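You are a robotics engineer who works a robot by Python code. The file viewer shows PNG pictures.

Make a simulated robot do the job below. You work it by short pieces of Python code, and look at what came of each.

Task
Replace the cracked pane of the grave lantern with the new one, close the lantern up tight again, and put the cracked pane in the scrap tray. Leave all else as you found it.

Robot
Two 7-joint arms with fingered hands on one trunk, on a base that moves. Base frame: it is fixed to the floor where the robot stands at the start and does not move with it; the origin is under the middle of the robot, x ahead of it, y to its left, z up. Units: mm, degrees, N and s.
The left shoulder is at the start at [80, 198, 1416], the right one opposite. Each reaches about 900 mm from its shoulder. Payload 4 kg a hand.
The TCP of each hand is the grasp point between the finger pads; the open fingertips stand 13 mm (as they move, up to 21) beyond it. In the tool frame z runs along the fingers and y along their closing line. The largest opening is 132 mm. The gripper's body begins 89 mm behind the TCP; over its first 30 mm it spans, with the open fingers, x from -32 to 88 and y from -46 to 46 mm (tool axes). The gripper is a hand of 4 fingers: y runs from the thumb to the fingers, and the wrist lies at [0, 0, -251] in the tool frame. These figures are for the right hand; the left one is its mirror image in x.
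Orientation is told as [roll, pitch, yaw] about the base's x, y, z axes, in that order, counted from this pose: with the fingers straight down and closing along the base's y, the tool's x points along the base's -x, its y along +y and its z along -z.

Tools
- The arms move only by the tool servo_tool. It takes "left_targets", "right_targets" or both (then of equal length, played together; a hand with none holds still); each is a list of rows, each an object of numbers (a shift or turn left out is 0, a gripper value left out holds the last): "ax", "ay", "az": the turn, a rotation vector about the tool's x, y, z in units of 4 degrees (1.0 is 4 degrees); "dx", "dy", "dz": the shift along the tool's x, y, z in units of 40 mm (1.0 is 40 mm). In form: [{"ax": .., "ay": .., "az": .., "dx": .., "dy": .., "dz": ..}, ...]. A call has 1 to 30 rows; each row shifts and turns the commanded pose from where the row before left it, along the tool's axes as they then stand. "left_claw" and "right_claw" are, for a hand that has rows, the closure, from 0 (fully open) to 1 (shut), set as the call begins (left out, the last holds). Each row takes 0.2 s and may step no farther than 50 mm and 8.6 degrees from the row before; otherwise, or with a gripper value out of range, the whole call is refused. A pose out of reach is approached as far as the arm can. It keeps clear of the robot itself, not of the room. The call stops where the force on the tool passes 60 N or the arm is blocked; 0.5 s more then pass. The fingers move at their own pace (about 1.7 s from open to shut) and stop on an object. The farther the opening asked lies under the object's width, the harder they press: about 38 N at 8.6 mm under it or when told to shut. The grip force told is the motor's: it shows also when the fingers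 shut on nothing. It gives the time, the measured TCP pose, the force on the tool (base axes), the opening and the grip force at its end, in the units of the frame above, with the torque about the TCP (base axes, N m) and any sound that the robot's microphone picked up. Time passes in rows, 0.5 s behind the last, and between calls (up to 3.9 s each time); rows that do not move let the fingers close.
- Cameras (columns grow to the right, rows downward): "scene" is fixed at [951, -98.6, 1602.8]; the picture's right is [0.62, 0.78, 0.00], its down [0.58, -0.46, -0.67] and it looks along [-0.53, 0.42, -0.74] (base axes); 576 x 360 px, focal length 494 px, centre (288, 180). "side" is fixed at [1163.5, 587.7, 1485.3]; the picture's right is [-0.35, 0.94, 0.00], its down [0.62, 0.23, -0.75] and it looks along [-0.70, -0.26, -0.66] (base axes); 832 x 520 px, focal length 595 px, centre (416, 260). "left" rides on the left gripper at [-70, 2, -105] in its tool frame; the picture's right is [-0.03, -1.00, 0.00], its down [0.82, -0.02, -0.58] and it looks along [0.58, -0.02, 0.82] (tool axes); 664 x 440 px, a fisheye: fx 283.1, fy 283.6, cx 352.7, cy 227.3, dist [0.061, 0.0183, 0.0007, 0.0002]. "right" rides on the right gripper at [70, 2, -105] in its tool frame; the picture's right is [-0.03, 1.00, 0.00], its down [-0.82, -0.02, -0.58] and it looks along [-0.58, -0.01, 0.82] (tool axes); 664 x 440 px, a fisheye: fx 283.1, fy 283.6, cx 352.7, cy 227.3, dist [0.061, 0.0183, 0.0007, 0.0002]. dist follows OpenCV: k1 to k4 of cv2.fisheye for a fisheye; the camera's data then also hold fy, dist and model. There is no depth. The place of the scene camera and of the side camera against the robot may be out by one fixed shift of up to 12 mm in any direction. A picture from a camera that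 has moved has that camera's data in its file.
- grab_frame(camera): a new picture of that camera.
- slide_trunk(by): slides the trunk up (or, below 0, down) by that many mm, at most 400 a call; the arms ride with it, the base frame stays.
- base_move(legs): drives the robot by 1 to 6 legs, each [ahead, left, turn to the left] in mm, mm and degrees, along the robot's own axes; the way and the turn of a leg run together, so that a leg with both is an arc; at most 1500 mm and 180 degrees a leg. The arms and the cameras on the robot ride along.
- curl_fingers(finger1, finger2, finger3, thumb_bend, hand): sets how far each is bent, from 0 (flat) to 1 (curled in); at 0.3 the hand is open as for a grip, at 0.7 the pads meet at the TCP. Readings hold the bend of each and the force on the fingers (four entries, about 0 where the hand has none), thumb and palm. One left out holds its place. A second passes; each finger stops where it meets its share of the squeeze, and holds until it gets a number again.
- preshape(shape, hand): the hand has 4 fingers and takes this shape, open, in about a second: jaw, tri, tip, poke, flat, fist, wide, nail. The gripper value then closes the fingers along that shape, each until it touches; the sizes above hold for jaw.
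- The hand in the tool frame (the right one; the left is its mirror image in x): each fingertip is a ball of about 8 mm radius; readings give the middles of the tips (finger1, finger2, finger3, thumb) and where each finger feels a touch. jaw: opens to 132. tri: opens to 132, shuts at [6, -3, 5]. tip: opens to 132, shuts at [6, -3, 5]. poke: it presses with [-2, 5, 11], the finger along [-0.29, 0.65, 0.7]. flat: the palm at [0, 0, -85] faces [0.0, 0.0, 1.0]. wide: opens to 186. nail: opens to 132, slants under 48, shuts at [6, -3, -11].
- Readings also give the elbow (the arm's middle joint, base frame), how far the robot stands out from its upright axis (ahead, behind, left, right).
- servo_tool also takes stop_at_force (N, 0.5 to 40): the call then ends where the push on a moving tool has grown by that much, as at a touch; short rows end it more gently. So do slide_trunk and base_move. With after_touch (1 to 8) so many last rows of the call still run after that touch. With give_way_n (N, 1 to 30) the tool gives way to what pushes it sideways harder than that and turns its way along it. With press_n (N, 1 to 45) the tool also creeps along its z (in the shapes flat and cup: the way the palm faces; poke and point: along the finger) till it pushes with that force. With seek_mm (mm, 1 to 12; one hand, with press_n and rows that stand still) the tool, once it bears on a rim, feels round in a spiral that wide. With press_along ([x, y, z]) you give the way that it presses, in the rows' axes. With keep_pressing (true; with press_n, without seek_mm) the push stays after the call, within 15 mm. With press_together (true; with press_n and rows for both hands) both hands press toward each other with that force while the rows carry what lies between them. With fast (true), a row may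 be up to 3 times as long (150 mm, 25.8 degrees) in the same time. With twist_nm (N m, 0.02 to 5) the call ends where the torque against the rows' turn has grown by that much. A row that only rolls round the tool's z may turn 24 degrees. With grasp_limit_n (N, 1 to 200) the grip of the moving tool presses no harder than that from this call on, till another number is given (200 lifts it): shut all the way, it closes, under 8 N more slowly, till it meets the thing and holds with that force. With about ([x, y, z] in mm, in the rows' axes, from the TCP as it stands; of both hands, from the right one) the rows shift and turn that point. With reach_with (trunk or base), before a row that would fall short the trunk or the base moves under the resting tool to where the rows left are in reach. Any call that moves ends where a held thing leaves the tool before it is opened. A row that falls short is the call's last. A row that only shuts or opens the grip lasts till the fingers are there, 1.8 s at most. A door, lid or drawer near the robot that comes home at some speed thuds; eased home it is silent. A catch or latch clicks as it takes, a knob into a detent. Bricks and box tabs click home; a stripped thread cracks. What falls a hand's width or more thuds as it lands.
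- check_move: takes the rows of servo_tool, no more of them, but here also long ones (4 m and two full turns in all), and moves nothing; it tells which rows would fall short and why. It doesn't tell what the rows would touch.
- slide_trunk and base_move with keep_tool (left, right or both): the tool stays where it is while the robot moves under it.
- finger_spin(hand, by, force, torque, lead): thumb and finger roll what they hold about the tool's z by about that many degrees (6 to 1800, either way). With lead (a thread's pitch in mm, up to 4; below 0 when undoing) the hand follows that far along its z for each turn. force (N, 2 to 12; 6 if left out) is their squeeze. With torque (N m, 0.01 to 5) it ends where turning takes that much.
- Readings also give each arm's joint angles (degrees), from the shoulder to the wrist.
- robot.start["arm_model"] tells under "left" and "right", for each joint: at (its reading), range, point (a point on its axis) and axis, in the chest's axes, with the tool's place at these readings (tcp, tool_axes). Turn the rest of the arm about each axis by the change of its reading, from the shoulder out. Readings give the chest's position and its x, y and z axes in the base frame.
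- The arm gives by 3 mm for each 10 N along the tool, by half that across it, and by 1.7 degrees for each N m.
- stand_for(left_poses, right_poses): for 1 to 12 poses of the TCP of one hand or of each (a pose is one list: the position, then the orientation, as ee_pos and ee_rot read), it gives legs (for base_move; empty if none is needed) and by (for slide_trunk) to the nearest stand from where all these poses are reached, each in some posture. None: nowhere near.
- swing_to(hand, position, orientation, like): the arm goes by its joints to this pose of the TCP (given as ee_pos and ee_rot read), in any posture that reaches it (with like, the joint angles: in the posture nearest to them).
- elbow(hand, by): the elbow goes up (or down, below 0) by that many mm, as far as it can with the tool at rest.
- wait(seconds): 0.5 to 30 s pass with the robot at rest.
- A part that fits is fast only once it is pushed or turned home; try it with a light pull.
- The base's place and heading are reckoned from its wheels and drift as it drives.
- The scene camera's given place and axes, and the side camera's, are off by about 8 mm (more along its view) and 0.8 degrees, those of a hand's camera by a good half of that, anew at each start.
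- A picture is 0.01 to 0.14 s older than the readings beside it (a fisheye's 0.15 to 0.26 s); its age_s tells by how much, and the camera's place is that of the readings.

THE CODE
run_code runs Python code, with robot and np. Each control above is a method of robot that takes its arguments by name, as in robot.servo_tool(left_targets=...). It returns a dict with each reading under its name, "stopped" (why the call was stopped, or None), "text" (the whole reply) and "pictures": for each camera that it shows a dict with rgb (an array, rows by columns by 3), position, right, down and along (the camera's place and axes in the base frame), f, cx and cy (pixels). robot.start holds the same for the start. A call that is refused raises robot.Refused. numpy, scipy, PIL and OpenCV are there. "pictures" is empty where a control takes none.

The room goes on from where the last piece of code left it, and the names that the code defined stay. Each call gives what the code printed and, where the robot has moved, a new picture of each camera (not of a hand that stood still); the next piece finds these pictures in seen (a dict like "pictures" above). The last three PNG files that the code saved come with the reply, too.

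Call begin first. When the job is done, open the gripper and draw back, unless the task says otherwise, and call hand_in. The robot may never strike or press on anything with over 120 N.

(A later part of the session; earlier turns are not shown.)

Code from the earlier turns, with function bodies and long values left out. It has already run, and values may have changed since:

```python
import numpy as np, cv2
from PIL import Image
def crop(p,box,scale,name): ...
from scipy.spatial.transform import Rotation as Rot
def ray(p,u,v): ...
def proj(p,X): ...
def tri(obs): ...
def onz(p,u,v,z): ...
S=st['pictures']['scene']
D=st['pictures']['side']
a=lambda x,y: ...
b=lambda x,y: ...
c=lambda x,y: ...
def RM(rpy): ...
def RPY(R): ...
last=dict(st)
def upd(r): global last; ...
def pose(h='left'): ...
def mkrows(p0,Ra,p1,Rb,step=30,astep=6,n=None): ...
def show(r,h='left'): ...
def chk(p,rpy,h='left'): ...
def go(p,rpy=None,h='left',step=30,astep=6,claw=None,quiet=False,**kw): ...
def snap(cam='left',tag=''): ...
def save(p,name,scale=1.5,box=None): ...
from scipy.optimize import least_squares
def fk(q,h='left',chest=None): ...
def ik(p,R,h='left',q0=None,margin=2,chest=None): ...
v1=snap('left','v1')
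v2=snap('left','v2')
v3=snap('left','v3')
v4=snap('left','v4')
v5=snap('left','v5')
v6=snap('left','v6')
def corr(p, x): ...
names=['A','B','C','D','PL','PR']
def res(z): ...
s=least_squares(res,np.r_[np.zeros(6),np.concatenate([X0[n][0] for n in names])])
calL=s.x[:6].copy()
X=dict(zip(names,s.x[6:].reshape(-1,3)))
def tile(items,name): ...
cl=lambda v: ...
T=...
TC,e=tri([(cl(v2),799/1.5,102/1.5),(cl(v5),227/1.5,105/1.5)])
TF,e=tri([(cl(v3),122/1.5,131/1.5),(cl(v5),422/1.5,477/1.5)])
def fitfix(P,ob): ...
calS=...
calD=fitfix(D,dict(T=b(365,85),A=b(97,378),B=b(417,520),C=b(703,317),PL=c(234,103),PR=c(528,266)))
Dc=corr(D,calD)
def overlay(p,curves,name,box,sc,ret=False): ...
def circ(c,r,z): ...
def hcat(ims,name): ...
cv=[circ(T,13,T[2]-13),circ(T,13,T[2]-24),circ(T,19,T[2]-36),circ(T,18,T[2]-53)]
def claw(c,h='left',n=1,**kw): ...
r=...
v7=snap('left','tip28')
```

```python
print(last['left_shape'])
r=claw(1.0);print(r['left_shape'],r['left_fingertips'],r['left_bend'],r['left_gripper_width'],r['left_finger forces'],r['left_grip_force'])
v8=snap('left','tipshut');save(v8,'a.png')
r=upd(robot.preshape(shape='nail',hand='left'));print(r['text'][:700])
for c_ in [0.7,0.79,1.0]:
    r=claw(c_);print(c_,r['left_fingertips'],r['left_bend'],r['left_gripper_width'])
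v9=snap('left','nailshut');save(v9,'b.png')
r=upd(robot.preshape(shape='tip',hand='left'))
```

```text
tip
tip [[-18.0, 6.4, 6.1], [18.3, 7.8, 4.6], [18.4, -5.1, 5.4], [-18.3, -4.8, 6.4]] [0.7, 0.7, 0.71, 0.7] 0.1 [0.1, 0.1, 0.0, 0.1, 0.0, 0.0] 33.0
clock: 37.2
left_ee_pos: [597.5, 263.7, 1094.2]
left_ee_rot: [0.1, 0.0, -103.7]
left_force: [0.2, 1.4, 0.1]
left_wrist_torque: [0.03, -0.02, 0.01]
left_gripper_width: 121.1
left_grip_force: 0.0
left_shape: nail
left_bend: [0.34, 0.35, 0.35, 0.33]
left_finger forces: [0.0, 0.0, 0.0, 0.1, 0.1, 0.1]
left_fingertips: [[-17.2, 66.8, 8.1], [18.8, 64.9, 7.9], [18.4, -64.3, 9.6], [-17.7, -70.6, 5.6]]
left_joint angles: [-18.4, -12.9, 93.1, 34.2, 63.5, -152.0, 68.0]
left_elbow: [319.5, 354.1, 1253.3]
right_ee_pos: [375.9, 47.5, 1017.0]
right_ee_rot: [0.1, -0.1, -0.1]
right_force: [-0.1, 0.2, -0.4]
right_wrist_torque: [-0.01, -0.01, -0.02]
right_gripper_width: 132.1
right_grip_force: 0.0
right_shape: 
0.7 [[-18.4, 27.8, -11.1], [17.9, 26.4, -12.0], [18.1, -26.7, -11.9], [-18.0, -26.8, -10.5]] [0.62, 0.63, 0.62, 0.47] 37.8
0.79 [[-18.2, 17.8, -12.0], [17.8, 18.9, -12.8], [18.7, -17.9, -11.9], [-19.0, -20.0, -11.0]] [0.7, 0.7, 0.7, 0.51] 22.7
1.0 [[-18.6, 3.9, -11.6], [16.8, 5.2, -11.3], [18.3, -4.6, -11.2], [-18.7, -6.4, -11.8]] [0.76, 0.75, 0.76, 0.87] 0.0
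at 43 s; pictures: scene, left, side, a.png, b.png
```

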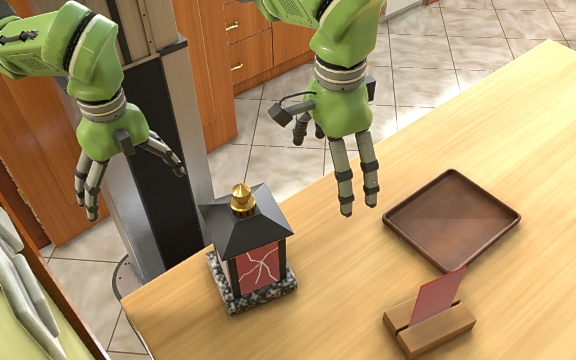

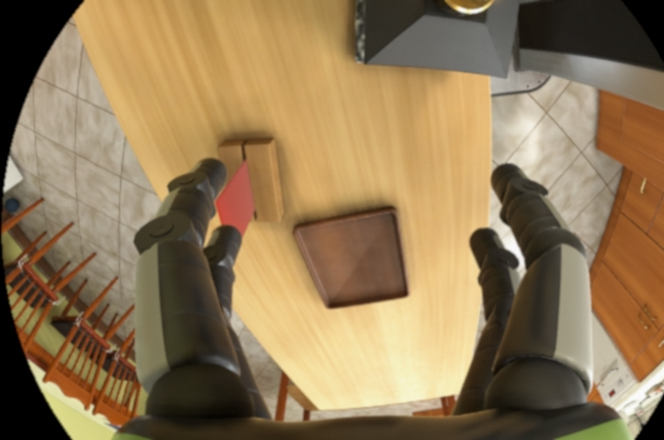

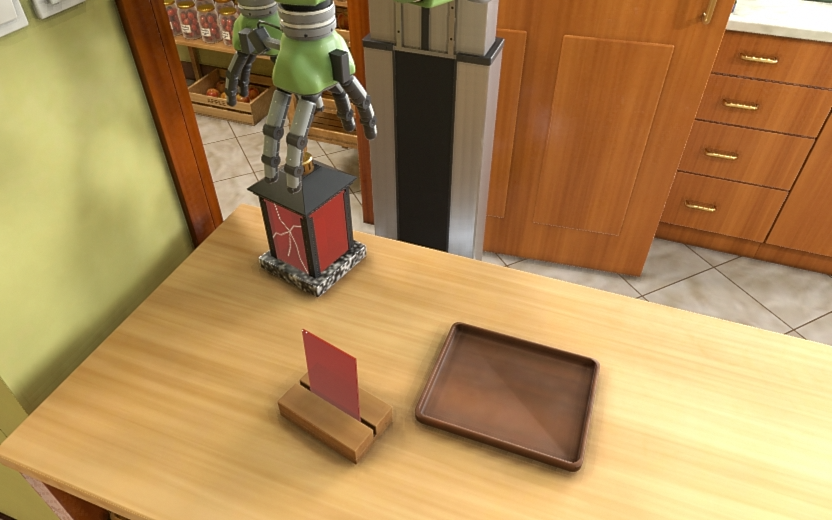

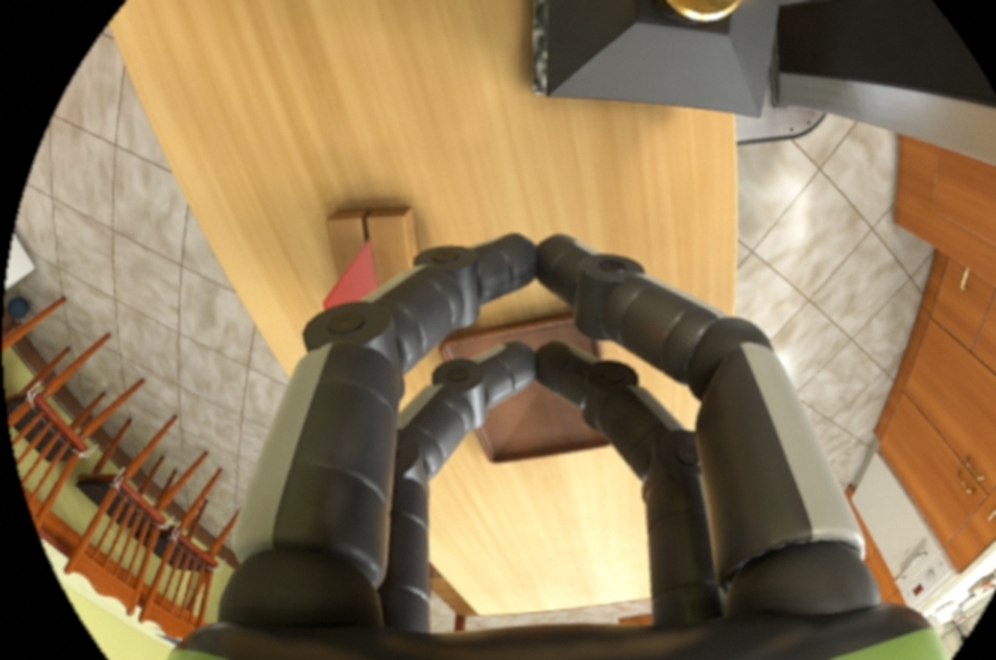

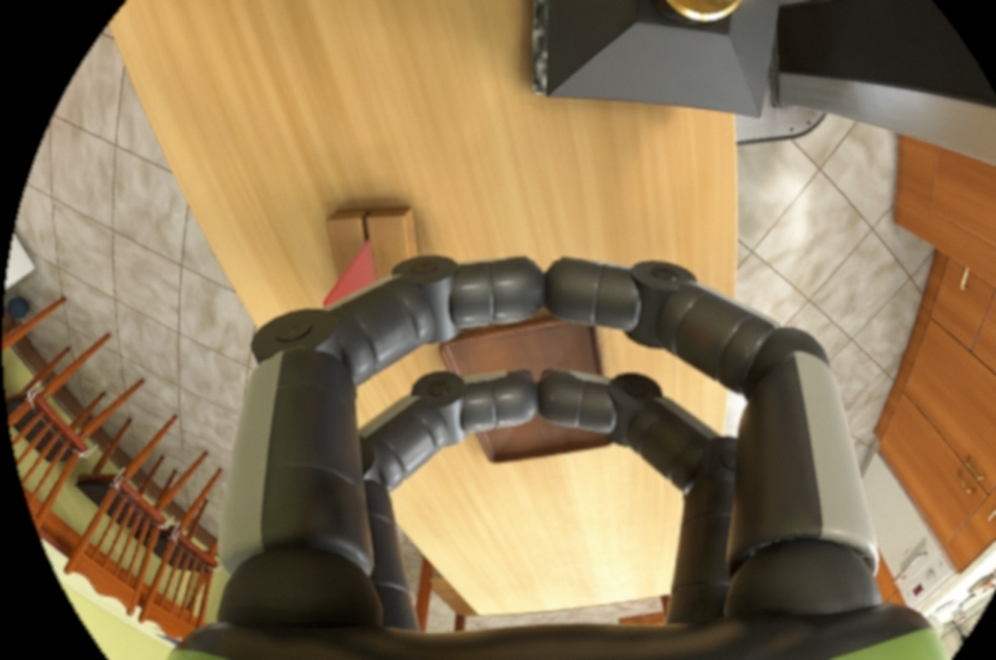

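```python
def toolcam(p,h='left',cal=None):
    # camera with exact nominal mount, placed by the TCP reading
    cal=calL if cal is None else cal
    q=dict(p);q['position']=p['tp']+p['tR']@np.array([-70,2,-105.] if h=='left' else [70,2,-105.]);return corr(q,cal)
def sph(c,r,cam):
    d=c-cam['position'];d/=np.linalg.norm(d);u=np.cross(d,[1,0.3,0.1]);u/=np.linalg.norm(u);w=np.cross(d,u);t=np.linspace(0,2*np.pi,40)
    return c+r*(np.outer(np.cos(t),u)+np.outer(np.sin(t),w))
q=toolcam(v7)
overlay(q,[sph(v7['tp']+v7['tR']@np.array([sx*18,sy*21.6,5]),7.5,q) for sx in(-1,1) for sy in(-1,1)],'a.png',(270,130,450,280),6)
r=claw(0.55)
r=go([508.5,166,1090],[0,0,-104],step=20);robot.wait(seconds=0.5);print(last['left_joint angles'])
v10=snap('left','overknob');q=toolcam(v10)
overlay(q,[circ(T,14,T[2]-13),circ(T,20,T[2]-37),np.array([X[k] for k in 'ABCDA'])],'b.png',(230,40,480,280),4)
```

```text
t 47.4 stop: None pos [508.6, 164.9, 1091.1] rot [-0.1, -0.1, -104.1] F [-0.8, -0.3, -0.3] T [0.02, 0.01, 0.02] w 59.5 g 0.0 ff [0.0, 0.0, 0.1, 0.0, 0.0, 0.0]
[-36.4, -23.2, 96.2, 44.5, 72.1, -161.5, 94.0]
at 48 s; pictures: scene, left, side, a.png, b.png
```

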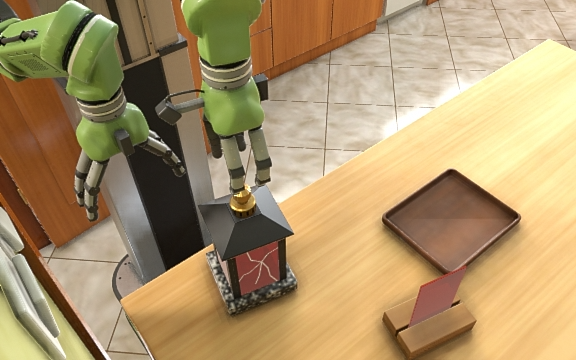

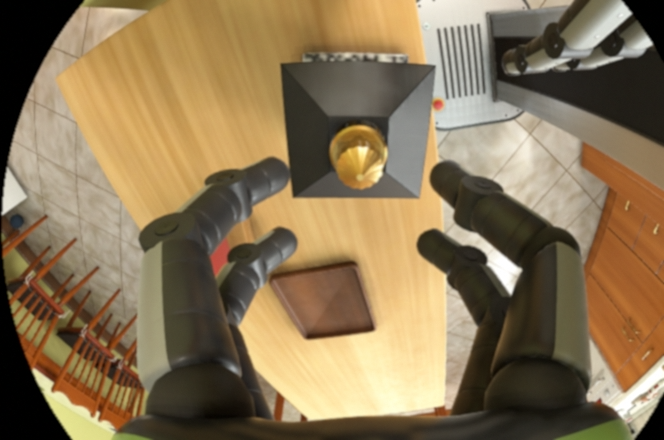

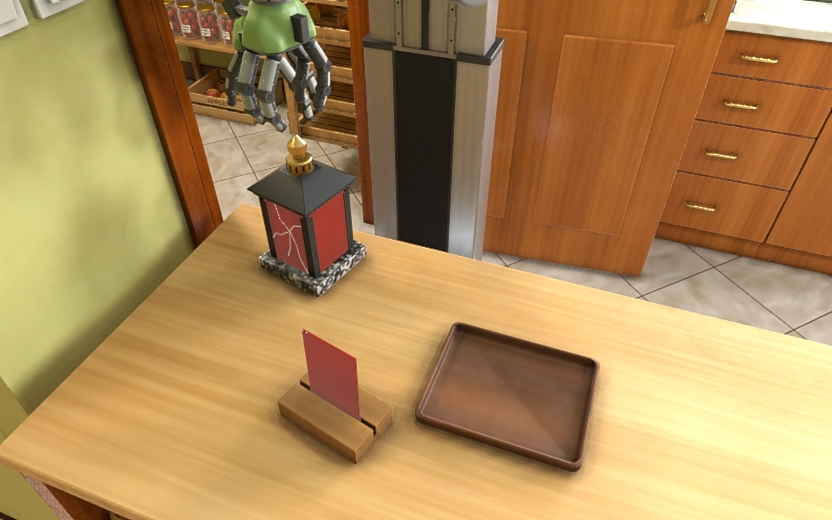

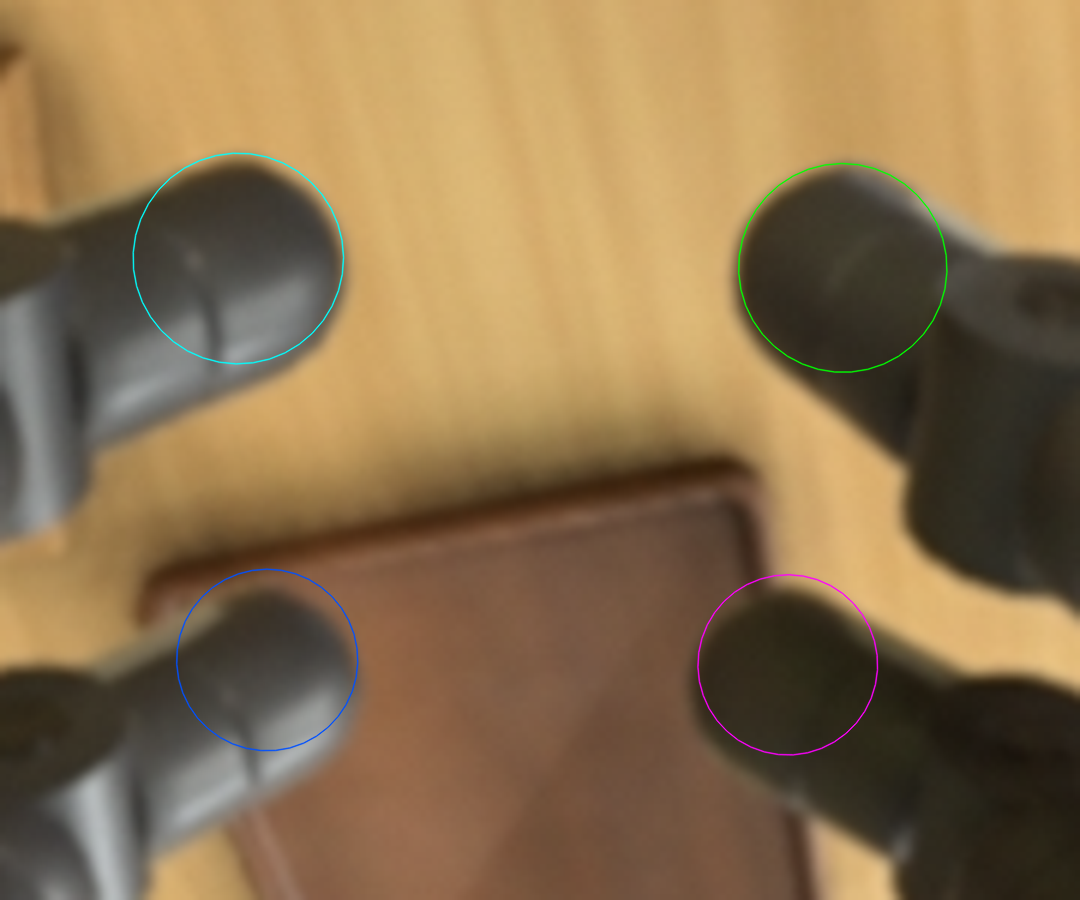

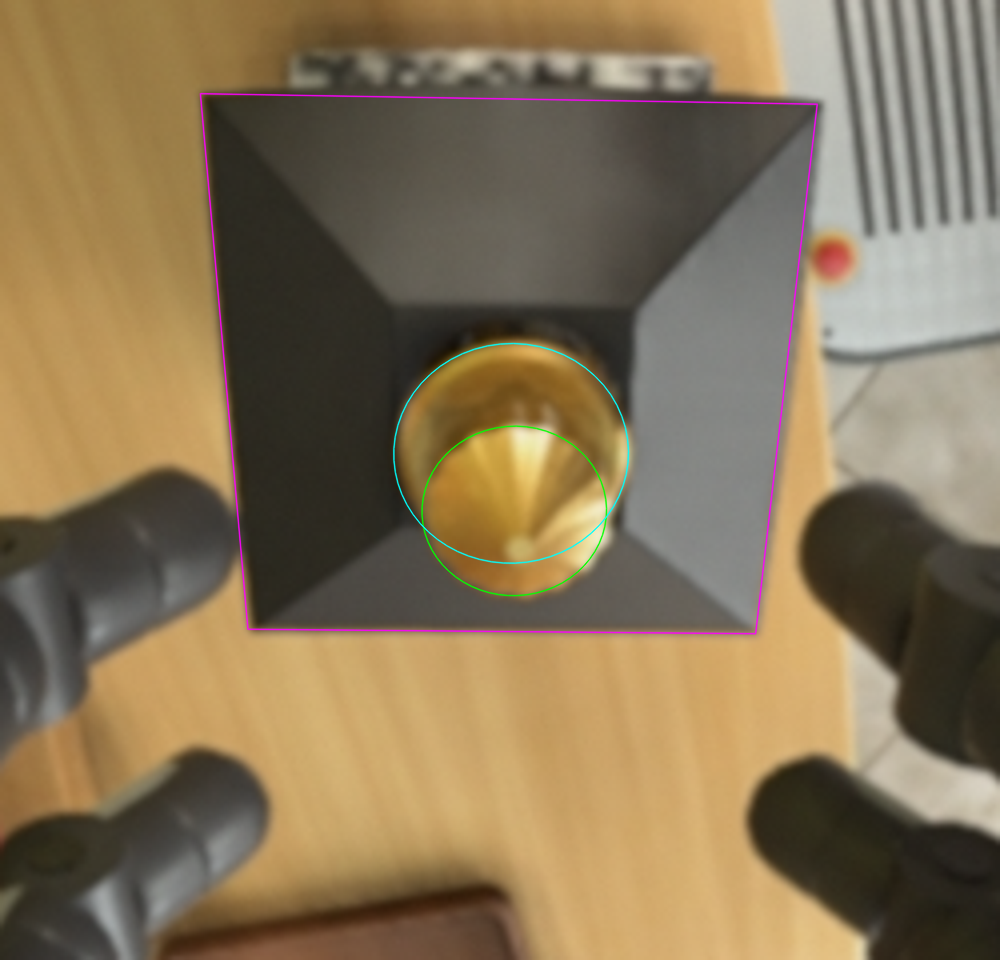

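```python
r=go([508.2,166,1036.5],[0,0,-104],step=10,stop_at_force=6);r=upd(robot.wait(seconds=0.5));show(r)
v11=snap('left','atknob');q=toolcam(v11)
tipc=v11['tp']+v11['tR']@np.array([0,0,5.])
overlay(q,[circ(T,14,T[2]-13),circ(T,20,T[2]-37),circ(tipc,14,T[2]-13)],'a.png',(250,110,470,300),5)
save(snap('side'),'b.png',6,(230,80,380,220))
```

```text
t 50.5 stop: None pos [509.5, 165.3, 1034.8] rot [-0.1, -0.1, -104.1] F [0.2, -0.2, 0.3] T [-0.03, 0.02, -0.02] w 59.5 g 0.1 ff [0.0, 0.1, 0.0, 0.0, 0.0, 0.0]
t 51.0 stop: None pos [509.5, 165.2, 1034.9] rot [-0.1, -0.1, -104.1] F [0.0, -0.5, -0.4] T [0.0, -0.04, 0.04] w 59.5 g 0.0 ff [0.0, 0.0, 0.0, 0.0, 0.0, 0.0]
at 51 s; pictures: scene, left, side, a.png, b.png
```

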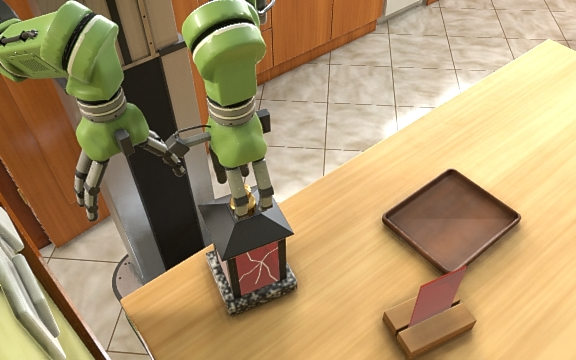

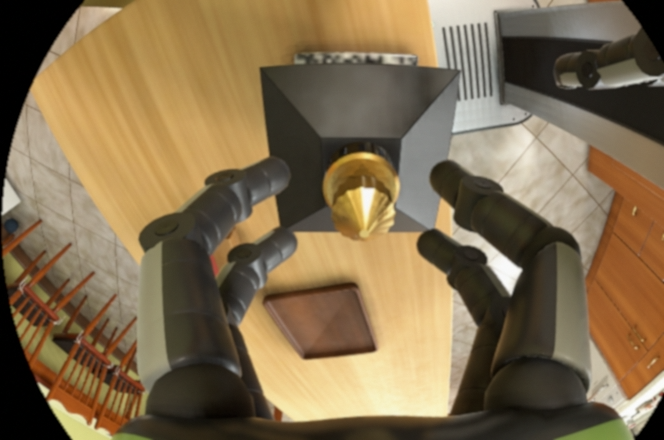

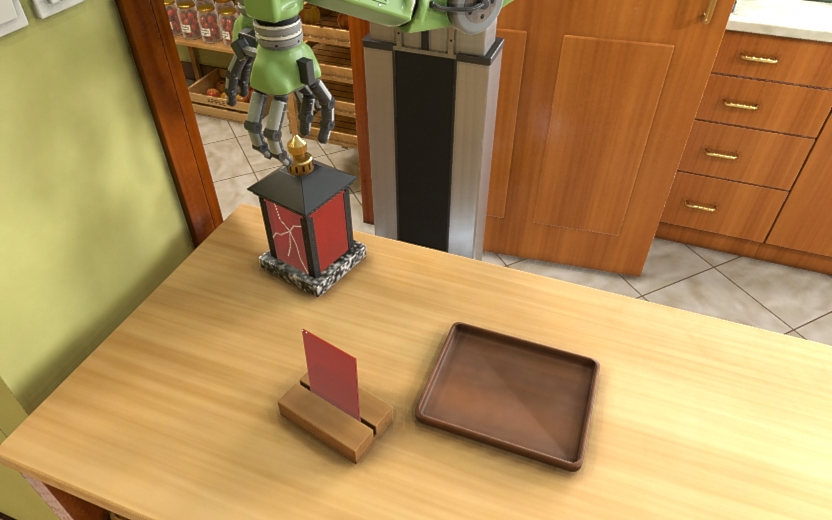

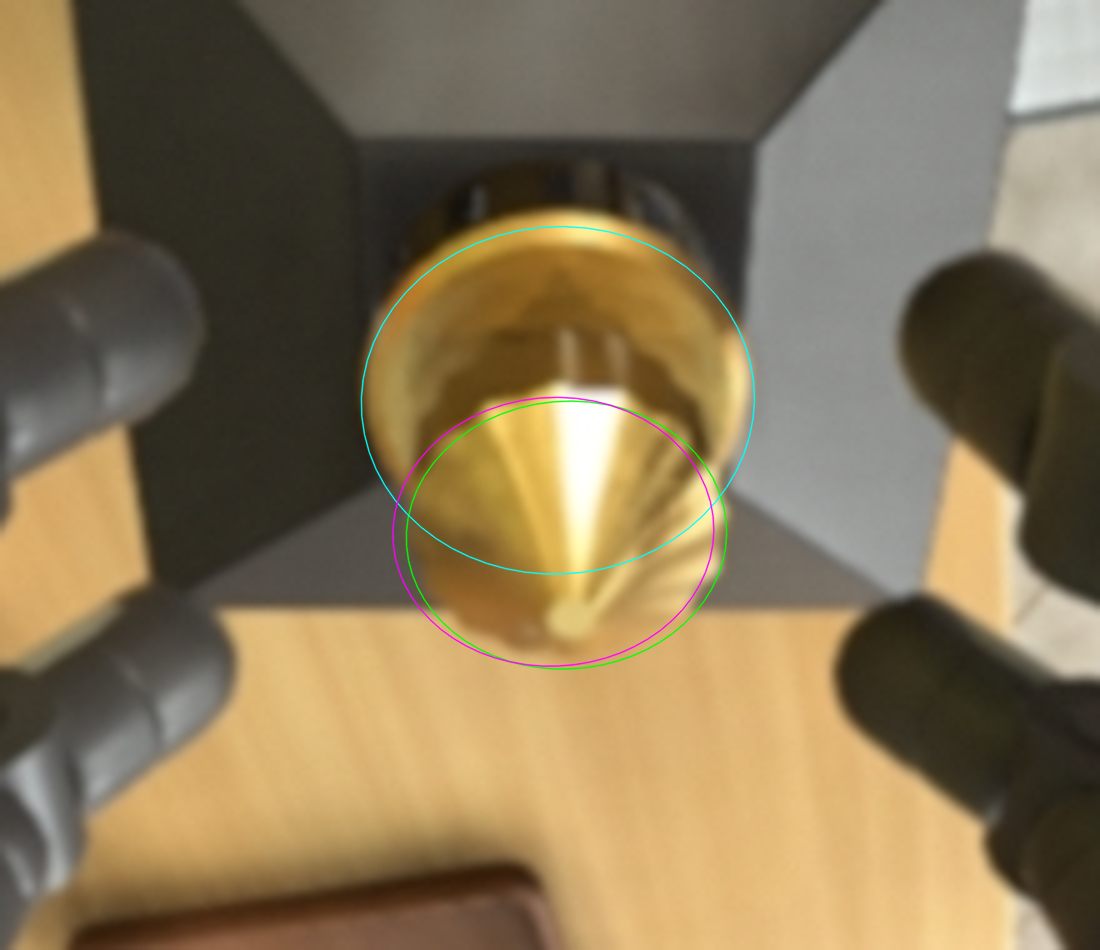

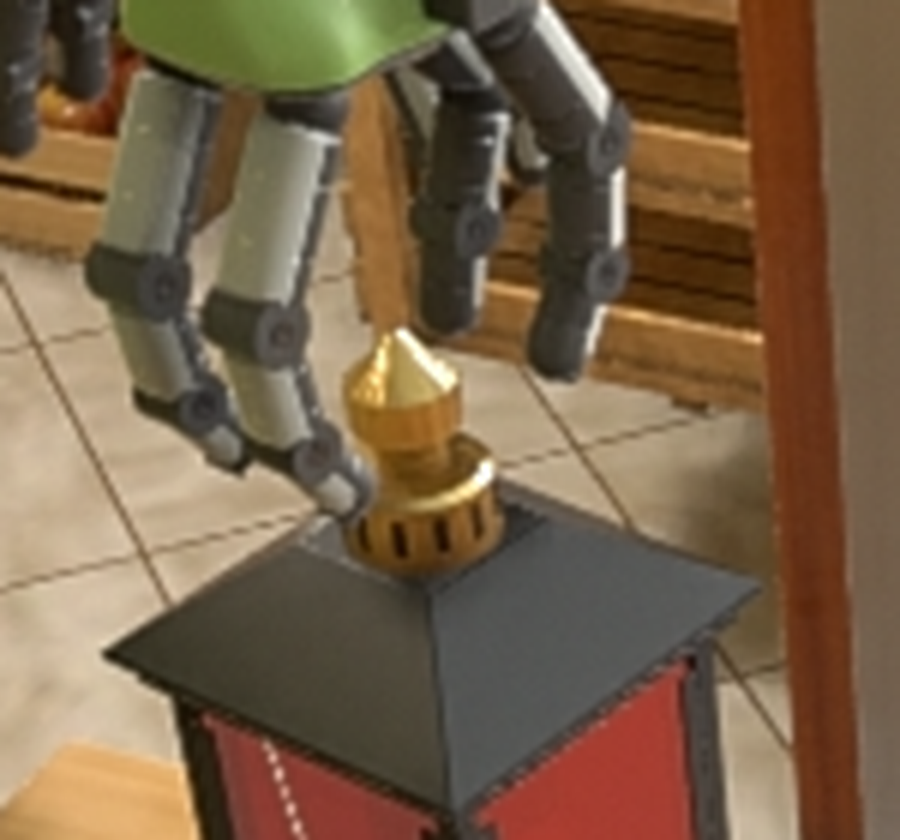

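```python
def rel(d=(0,0,0),yaw=0,h='left',step=10,astep=6,n=None,claw=None,hold=0,quiet=False,**kw):
    p0,Ra=pose(h);Rb=Rot.from_euler('z',yaw,degrees=True).as_matrix()@Ra
    rows=mkrows(p0,Ra,p0+np.array(d,float),Rb,step,astep,n)+[{}]*hold
    if claw is not None: kw[h+'_claw']=claw
    r=upd(robot.servo_tool(**{h+'_targets':rows},**kw))
    if not quiet: show(r,h)
    return r
r=rel([-1.2,-0.5,0])
r=claw(1.0,n=1,grasp_limit_n=8);r=upd(robot.wait(seconds=1.5));show(r);print(r['text'][:900])
v12=snap('left','gripknob');save(v12,'a.png',5,(250,110,470,300))
save(snap('side'),'b.png',6,(230,80,380,220))
```

```text
t 51.6 stop: None pos [509.1, 164.4, 1035.5] rot [-0.1, -0.1, -104.1] F [0.1, 0.2, 0.2] T [0.02, -0.01, 0.02] w 59.5 g 0.0 ff [0.0, 0.1, 0.1, 0.0, 0.1, 0.0]
t 55.6 stop: None pos [508.8, 165.6, 1035.6] rot [-0.1, 0.0, -104.2] F [0.6, 1.4, 0.6] T [0.03, 0.03, -0.04] w 0.0 g 5.8 ff [7.0, 6.6, 6.5, 0.1, 6.2, 0.0]
   >> left_touch: [[-14.8, 2.0, 5.4], [14.1, 2.3, 5.6], [13.5, -5.9, 5.1], [-16.1, -2.7, 5.3]]
clock: 55.6
left_ee_pos: [508.8, 165.6, 1035.6]
left_ee_rot: [-0.1, 0.0, -104.2]
left_force: [0.6, 1.4, 0.6]
left_mean force: [0.72, 1.51, -0.16]
left_wrist_torque: [0.03, 0.03, -0.04]
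left_gripper_width: 0.0
left_grip_force: 5.8
left_shape: tip
left_bend: [0.71, 0.71, 0.7, 0.7]
left_finger forces: [7.0, 6.6, 6.5, 0.1, 6.2, 0.0]
left_fingertips: [[-18.3, 5.2, 4.9], [18.0, 5.0, 4.7], [18.1, -9.2, 5.2], [-19.6, -7.1, 5.6]]
left_touch: [[-14.8, 2.0, 5.4], [14.1, 2.3, 5.6], [13.5, -5.9, 5.1], [-16.1, -2.7, 5.3]]
left_joint angles: [-36.4, -22.3, 81.8, 54.9, 63.8, -152.2, 85.7]
left_elbow: [274.5, 337.0, 1193.1]
right_ee_pos: [375.9, 47.7, 1017.0]
right_ee_rot: [0.1, -0.1, -0.1]
right_force: [0.5, 0.4, 0.5]
right_mean force: [-0.15, 0.0, -0.03]
right_wrist_torque: [0.04, -0.04, 0.0]
right_gripper_width: 132.1
right_grip_force: 0.1
right_shape: jaw
right_bend: [0.3, 0.3, 0.3, 0.3]
right_finger
at 56 s; pictures: scene, left, side, a.png, b.png
```

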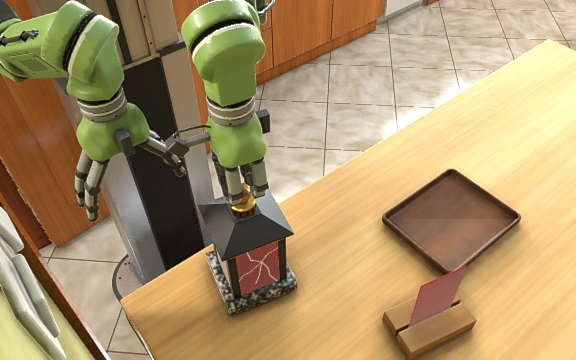

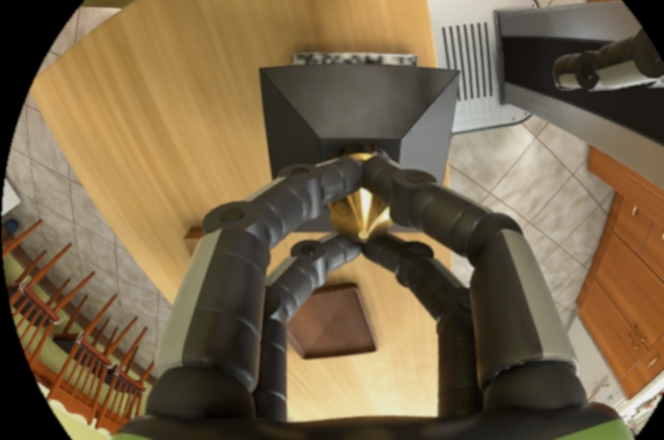

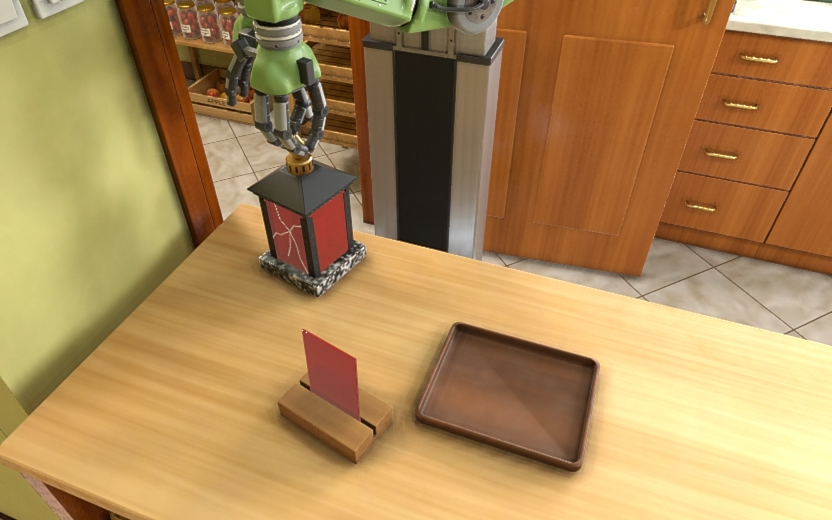

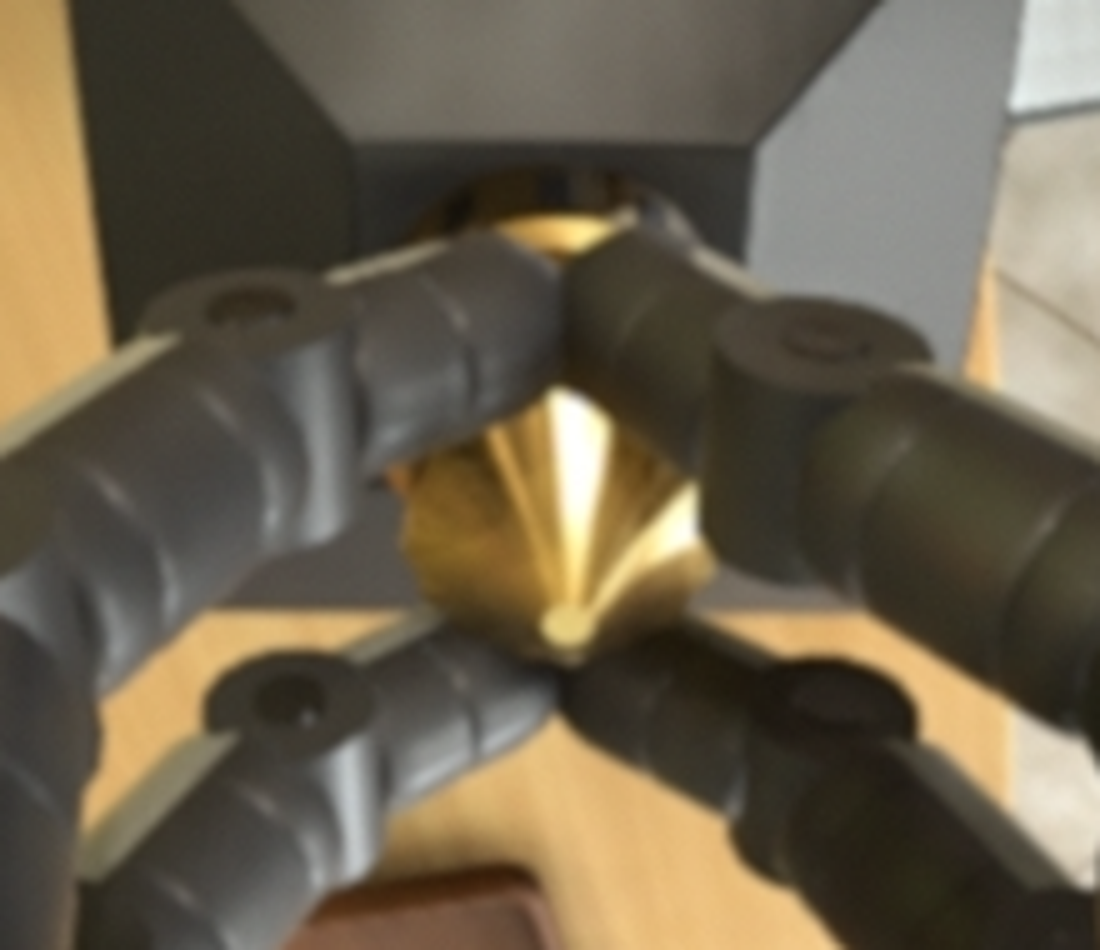

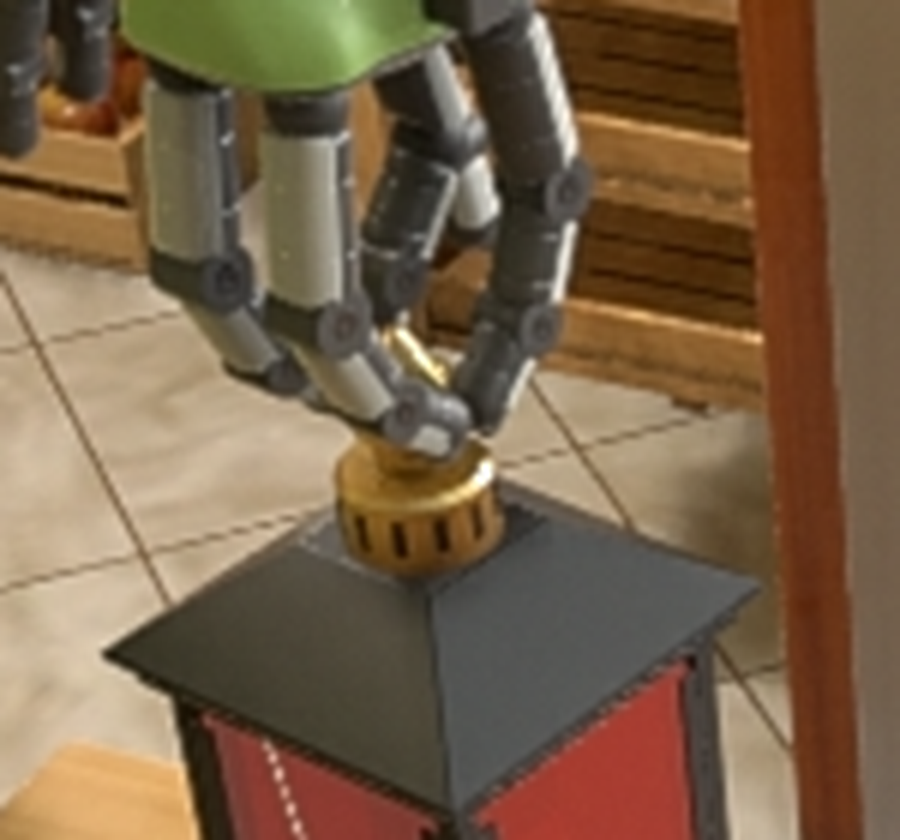

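```python
for i in range(4):
    r=rel([0,0,0.8],hold=3);print(r.get('left_mean force'),r['left_fingertips'])
    if r['left_force'][2]<-5: break
v13=snap('left','pull');save(v13,'a.png',5,(250,40,470,260))
save(snap('side'),'b.png',5,(230,110,390,300))
```

```text
t 56.6 stop: None pos [508.7, 165.6, 1035.6] rot [-0.1, 0.0, -104.2] F [0.3, 2.9, -0.2] T [0.02, -0.02, -0.06] w 0.0 g 8.1 ff [8.4, 8.4, 8.0, 0.0, 8.3, 0.1]
   >> left_touch: [[-15.7, 1.2, 4.2], [14.3, 2.1, 4.8], [14.1, -6.0, 5.2], [-16.5, -2.5, 5.2]]
[0.2, 2.19, 0.05] [[-18.3, 5.2, 4.9], [18.0, 5.0, 4.7], [17.5, -8.8, 5.2], [-19.6, -7.1, 5.6]]
t 57.6 stop: None pos [508.4, 165.7, 1035.8] rot [-0.1, -0.1, -104.2] F [2.9, 0.5, -0.2] T [-0.01, 0.04, -0.03] w 0.0 g 8.4 ff [9.0, 9.2, 8.0, 0.1, 8.7, 0.1]
   >> left_touch: [[-14.9, 1.8, 4.8], [13.9, 2.0, 5.4], [13.9, -5.0, 5.0], [-15.5, -2.8, 4.7]]
[2.0, 1.32, 0.05] [[-18.5, 5.8, 5.1], [18.0, 5.0, 4.7], [17.5, -8.8, 5.2], [-19.6, -7.1, 5.6]]
t 58.5 stop: None pos [508.4, 165.7, 1036.1] rot [-0.1, 0.0, -104.2] F [1.4, 1.2, -1.3] T [0.08, 0.04, -0.05] w 0.0 g 7.7 ff [8.9, 9.6, 8.6, 0.1, 9.3, 0.0]
   >> left_touch: [[-14.5, 2.1, 4.7], [15.3, 2.1, 5.0], [14.9, -4.2, 5.3], [-15.9, -2.4, 4.8]]
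[1.31, 1.28, -0.53] [[-18.5, 5.8, 5.1], [18.0, 5.0, 4.7], [17.5, -8.8, 5.2], [-18.8, -6.1, 5.0]]
t 59.4 stop: None pos [508.9, 164.6, 1036.7] rot [-0.1, 0.0, -104.2] F [1.1, 2.1, -3.4] T [0.05, -0.01, -0.04] w 0.0 g 7.8 ff [8.7, 9.6, 8.7, 0.0, 9.1, 0.0]
   >> left_touch: [[-14.5, 2.0, 6.0], [15.2, 2.3, 5.0], [15.5, -5.4, 5.3], [-16.2, -2.2, 4.8]]
[0.84, 2.05, -2.75] [[-18.5, 5.8, 5.1], [18.0, 5.0, 4.7], [17.5, -8.8, 5.2], [-19.2, -6.9, 5.0]]
at 59 s; pictures: scene, side, a.png, b.png
```

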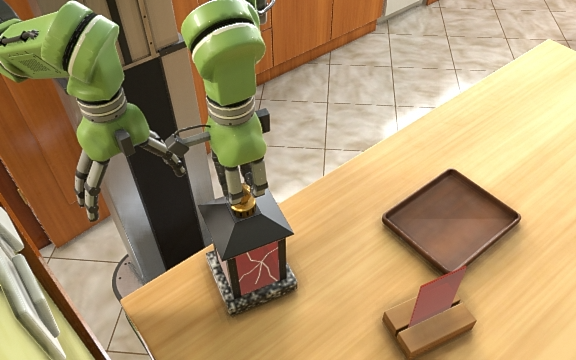

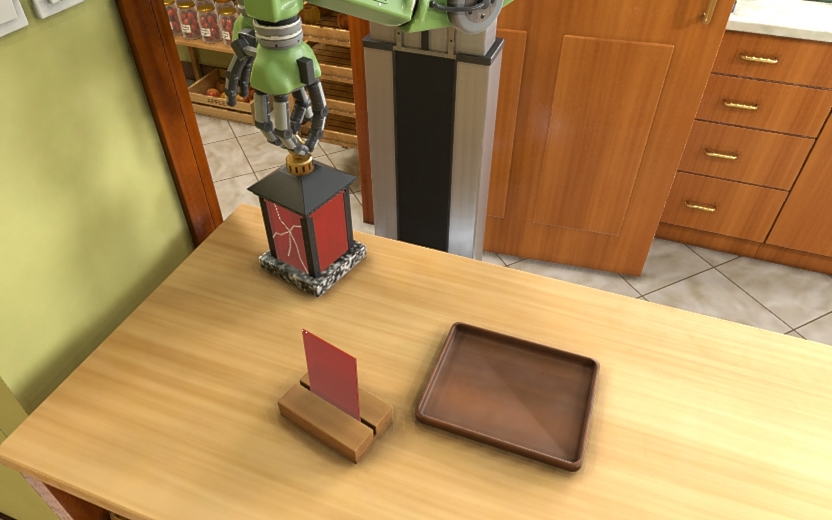

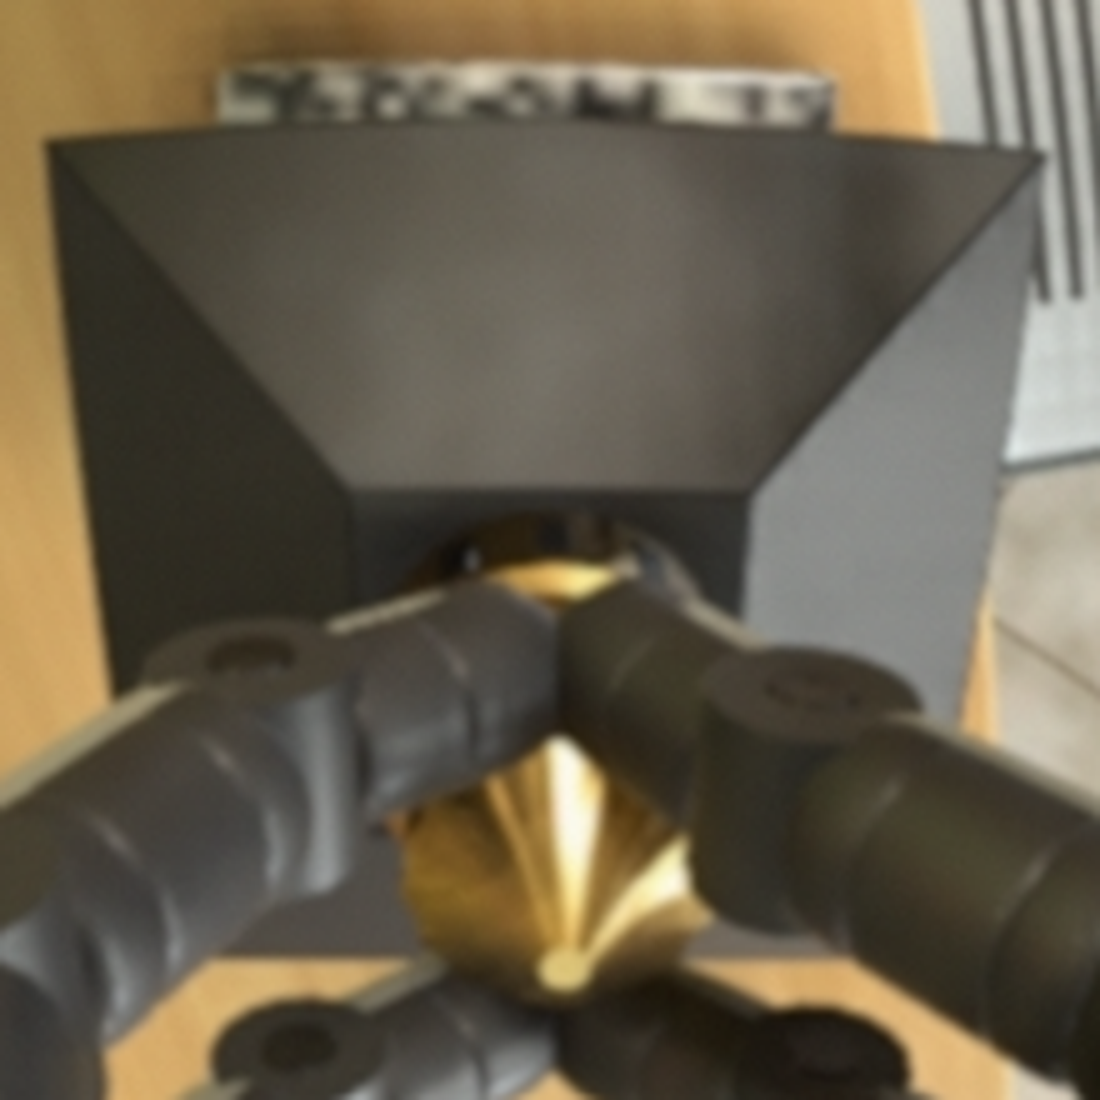

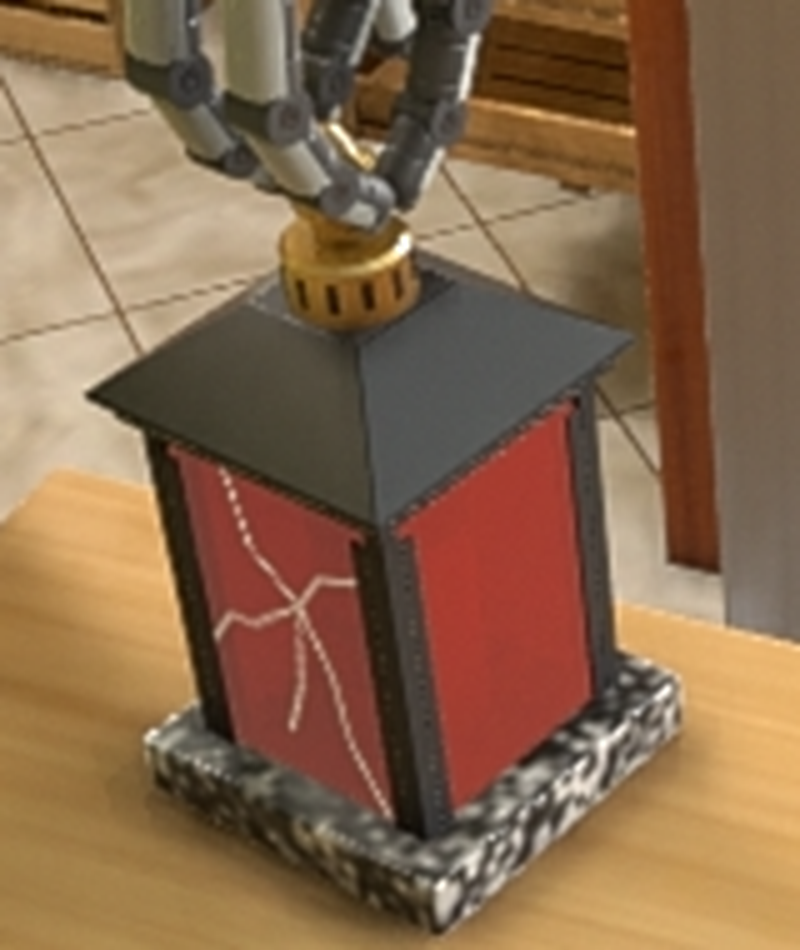

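```python
nup=4
for i in range(4):
    r=rel([0,0,0.8],hold=3,quiet=True);nup+=1;print(r['left_ee_pos'],r.get('left_mean force'),r['left_finger forces'])
    if r['left_mean force'][2]<-6: break
v13=snap('left','pull');save(v13,'a.png',5,(250,40,470,260))
save(snap('side'),'b.png',5,(230,110,390,300))
```

```text
[509.0, 164.6, 1037.2] [0.62, 2.14, -5.55] [9.0, 9.3, 9.1, 0.0, 9.2, 0.0]
[508.9, 166.7, 1037.1] [-0.25, 0.83, -6.78] [9.3, 9.7, 9.7, 0.1, 9.7, 0.1]
at 61 s; pictures: scene, side, a.png, b.png
```

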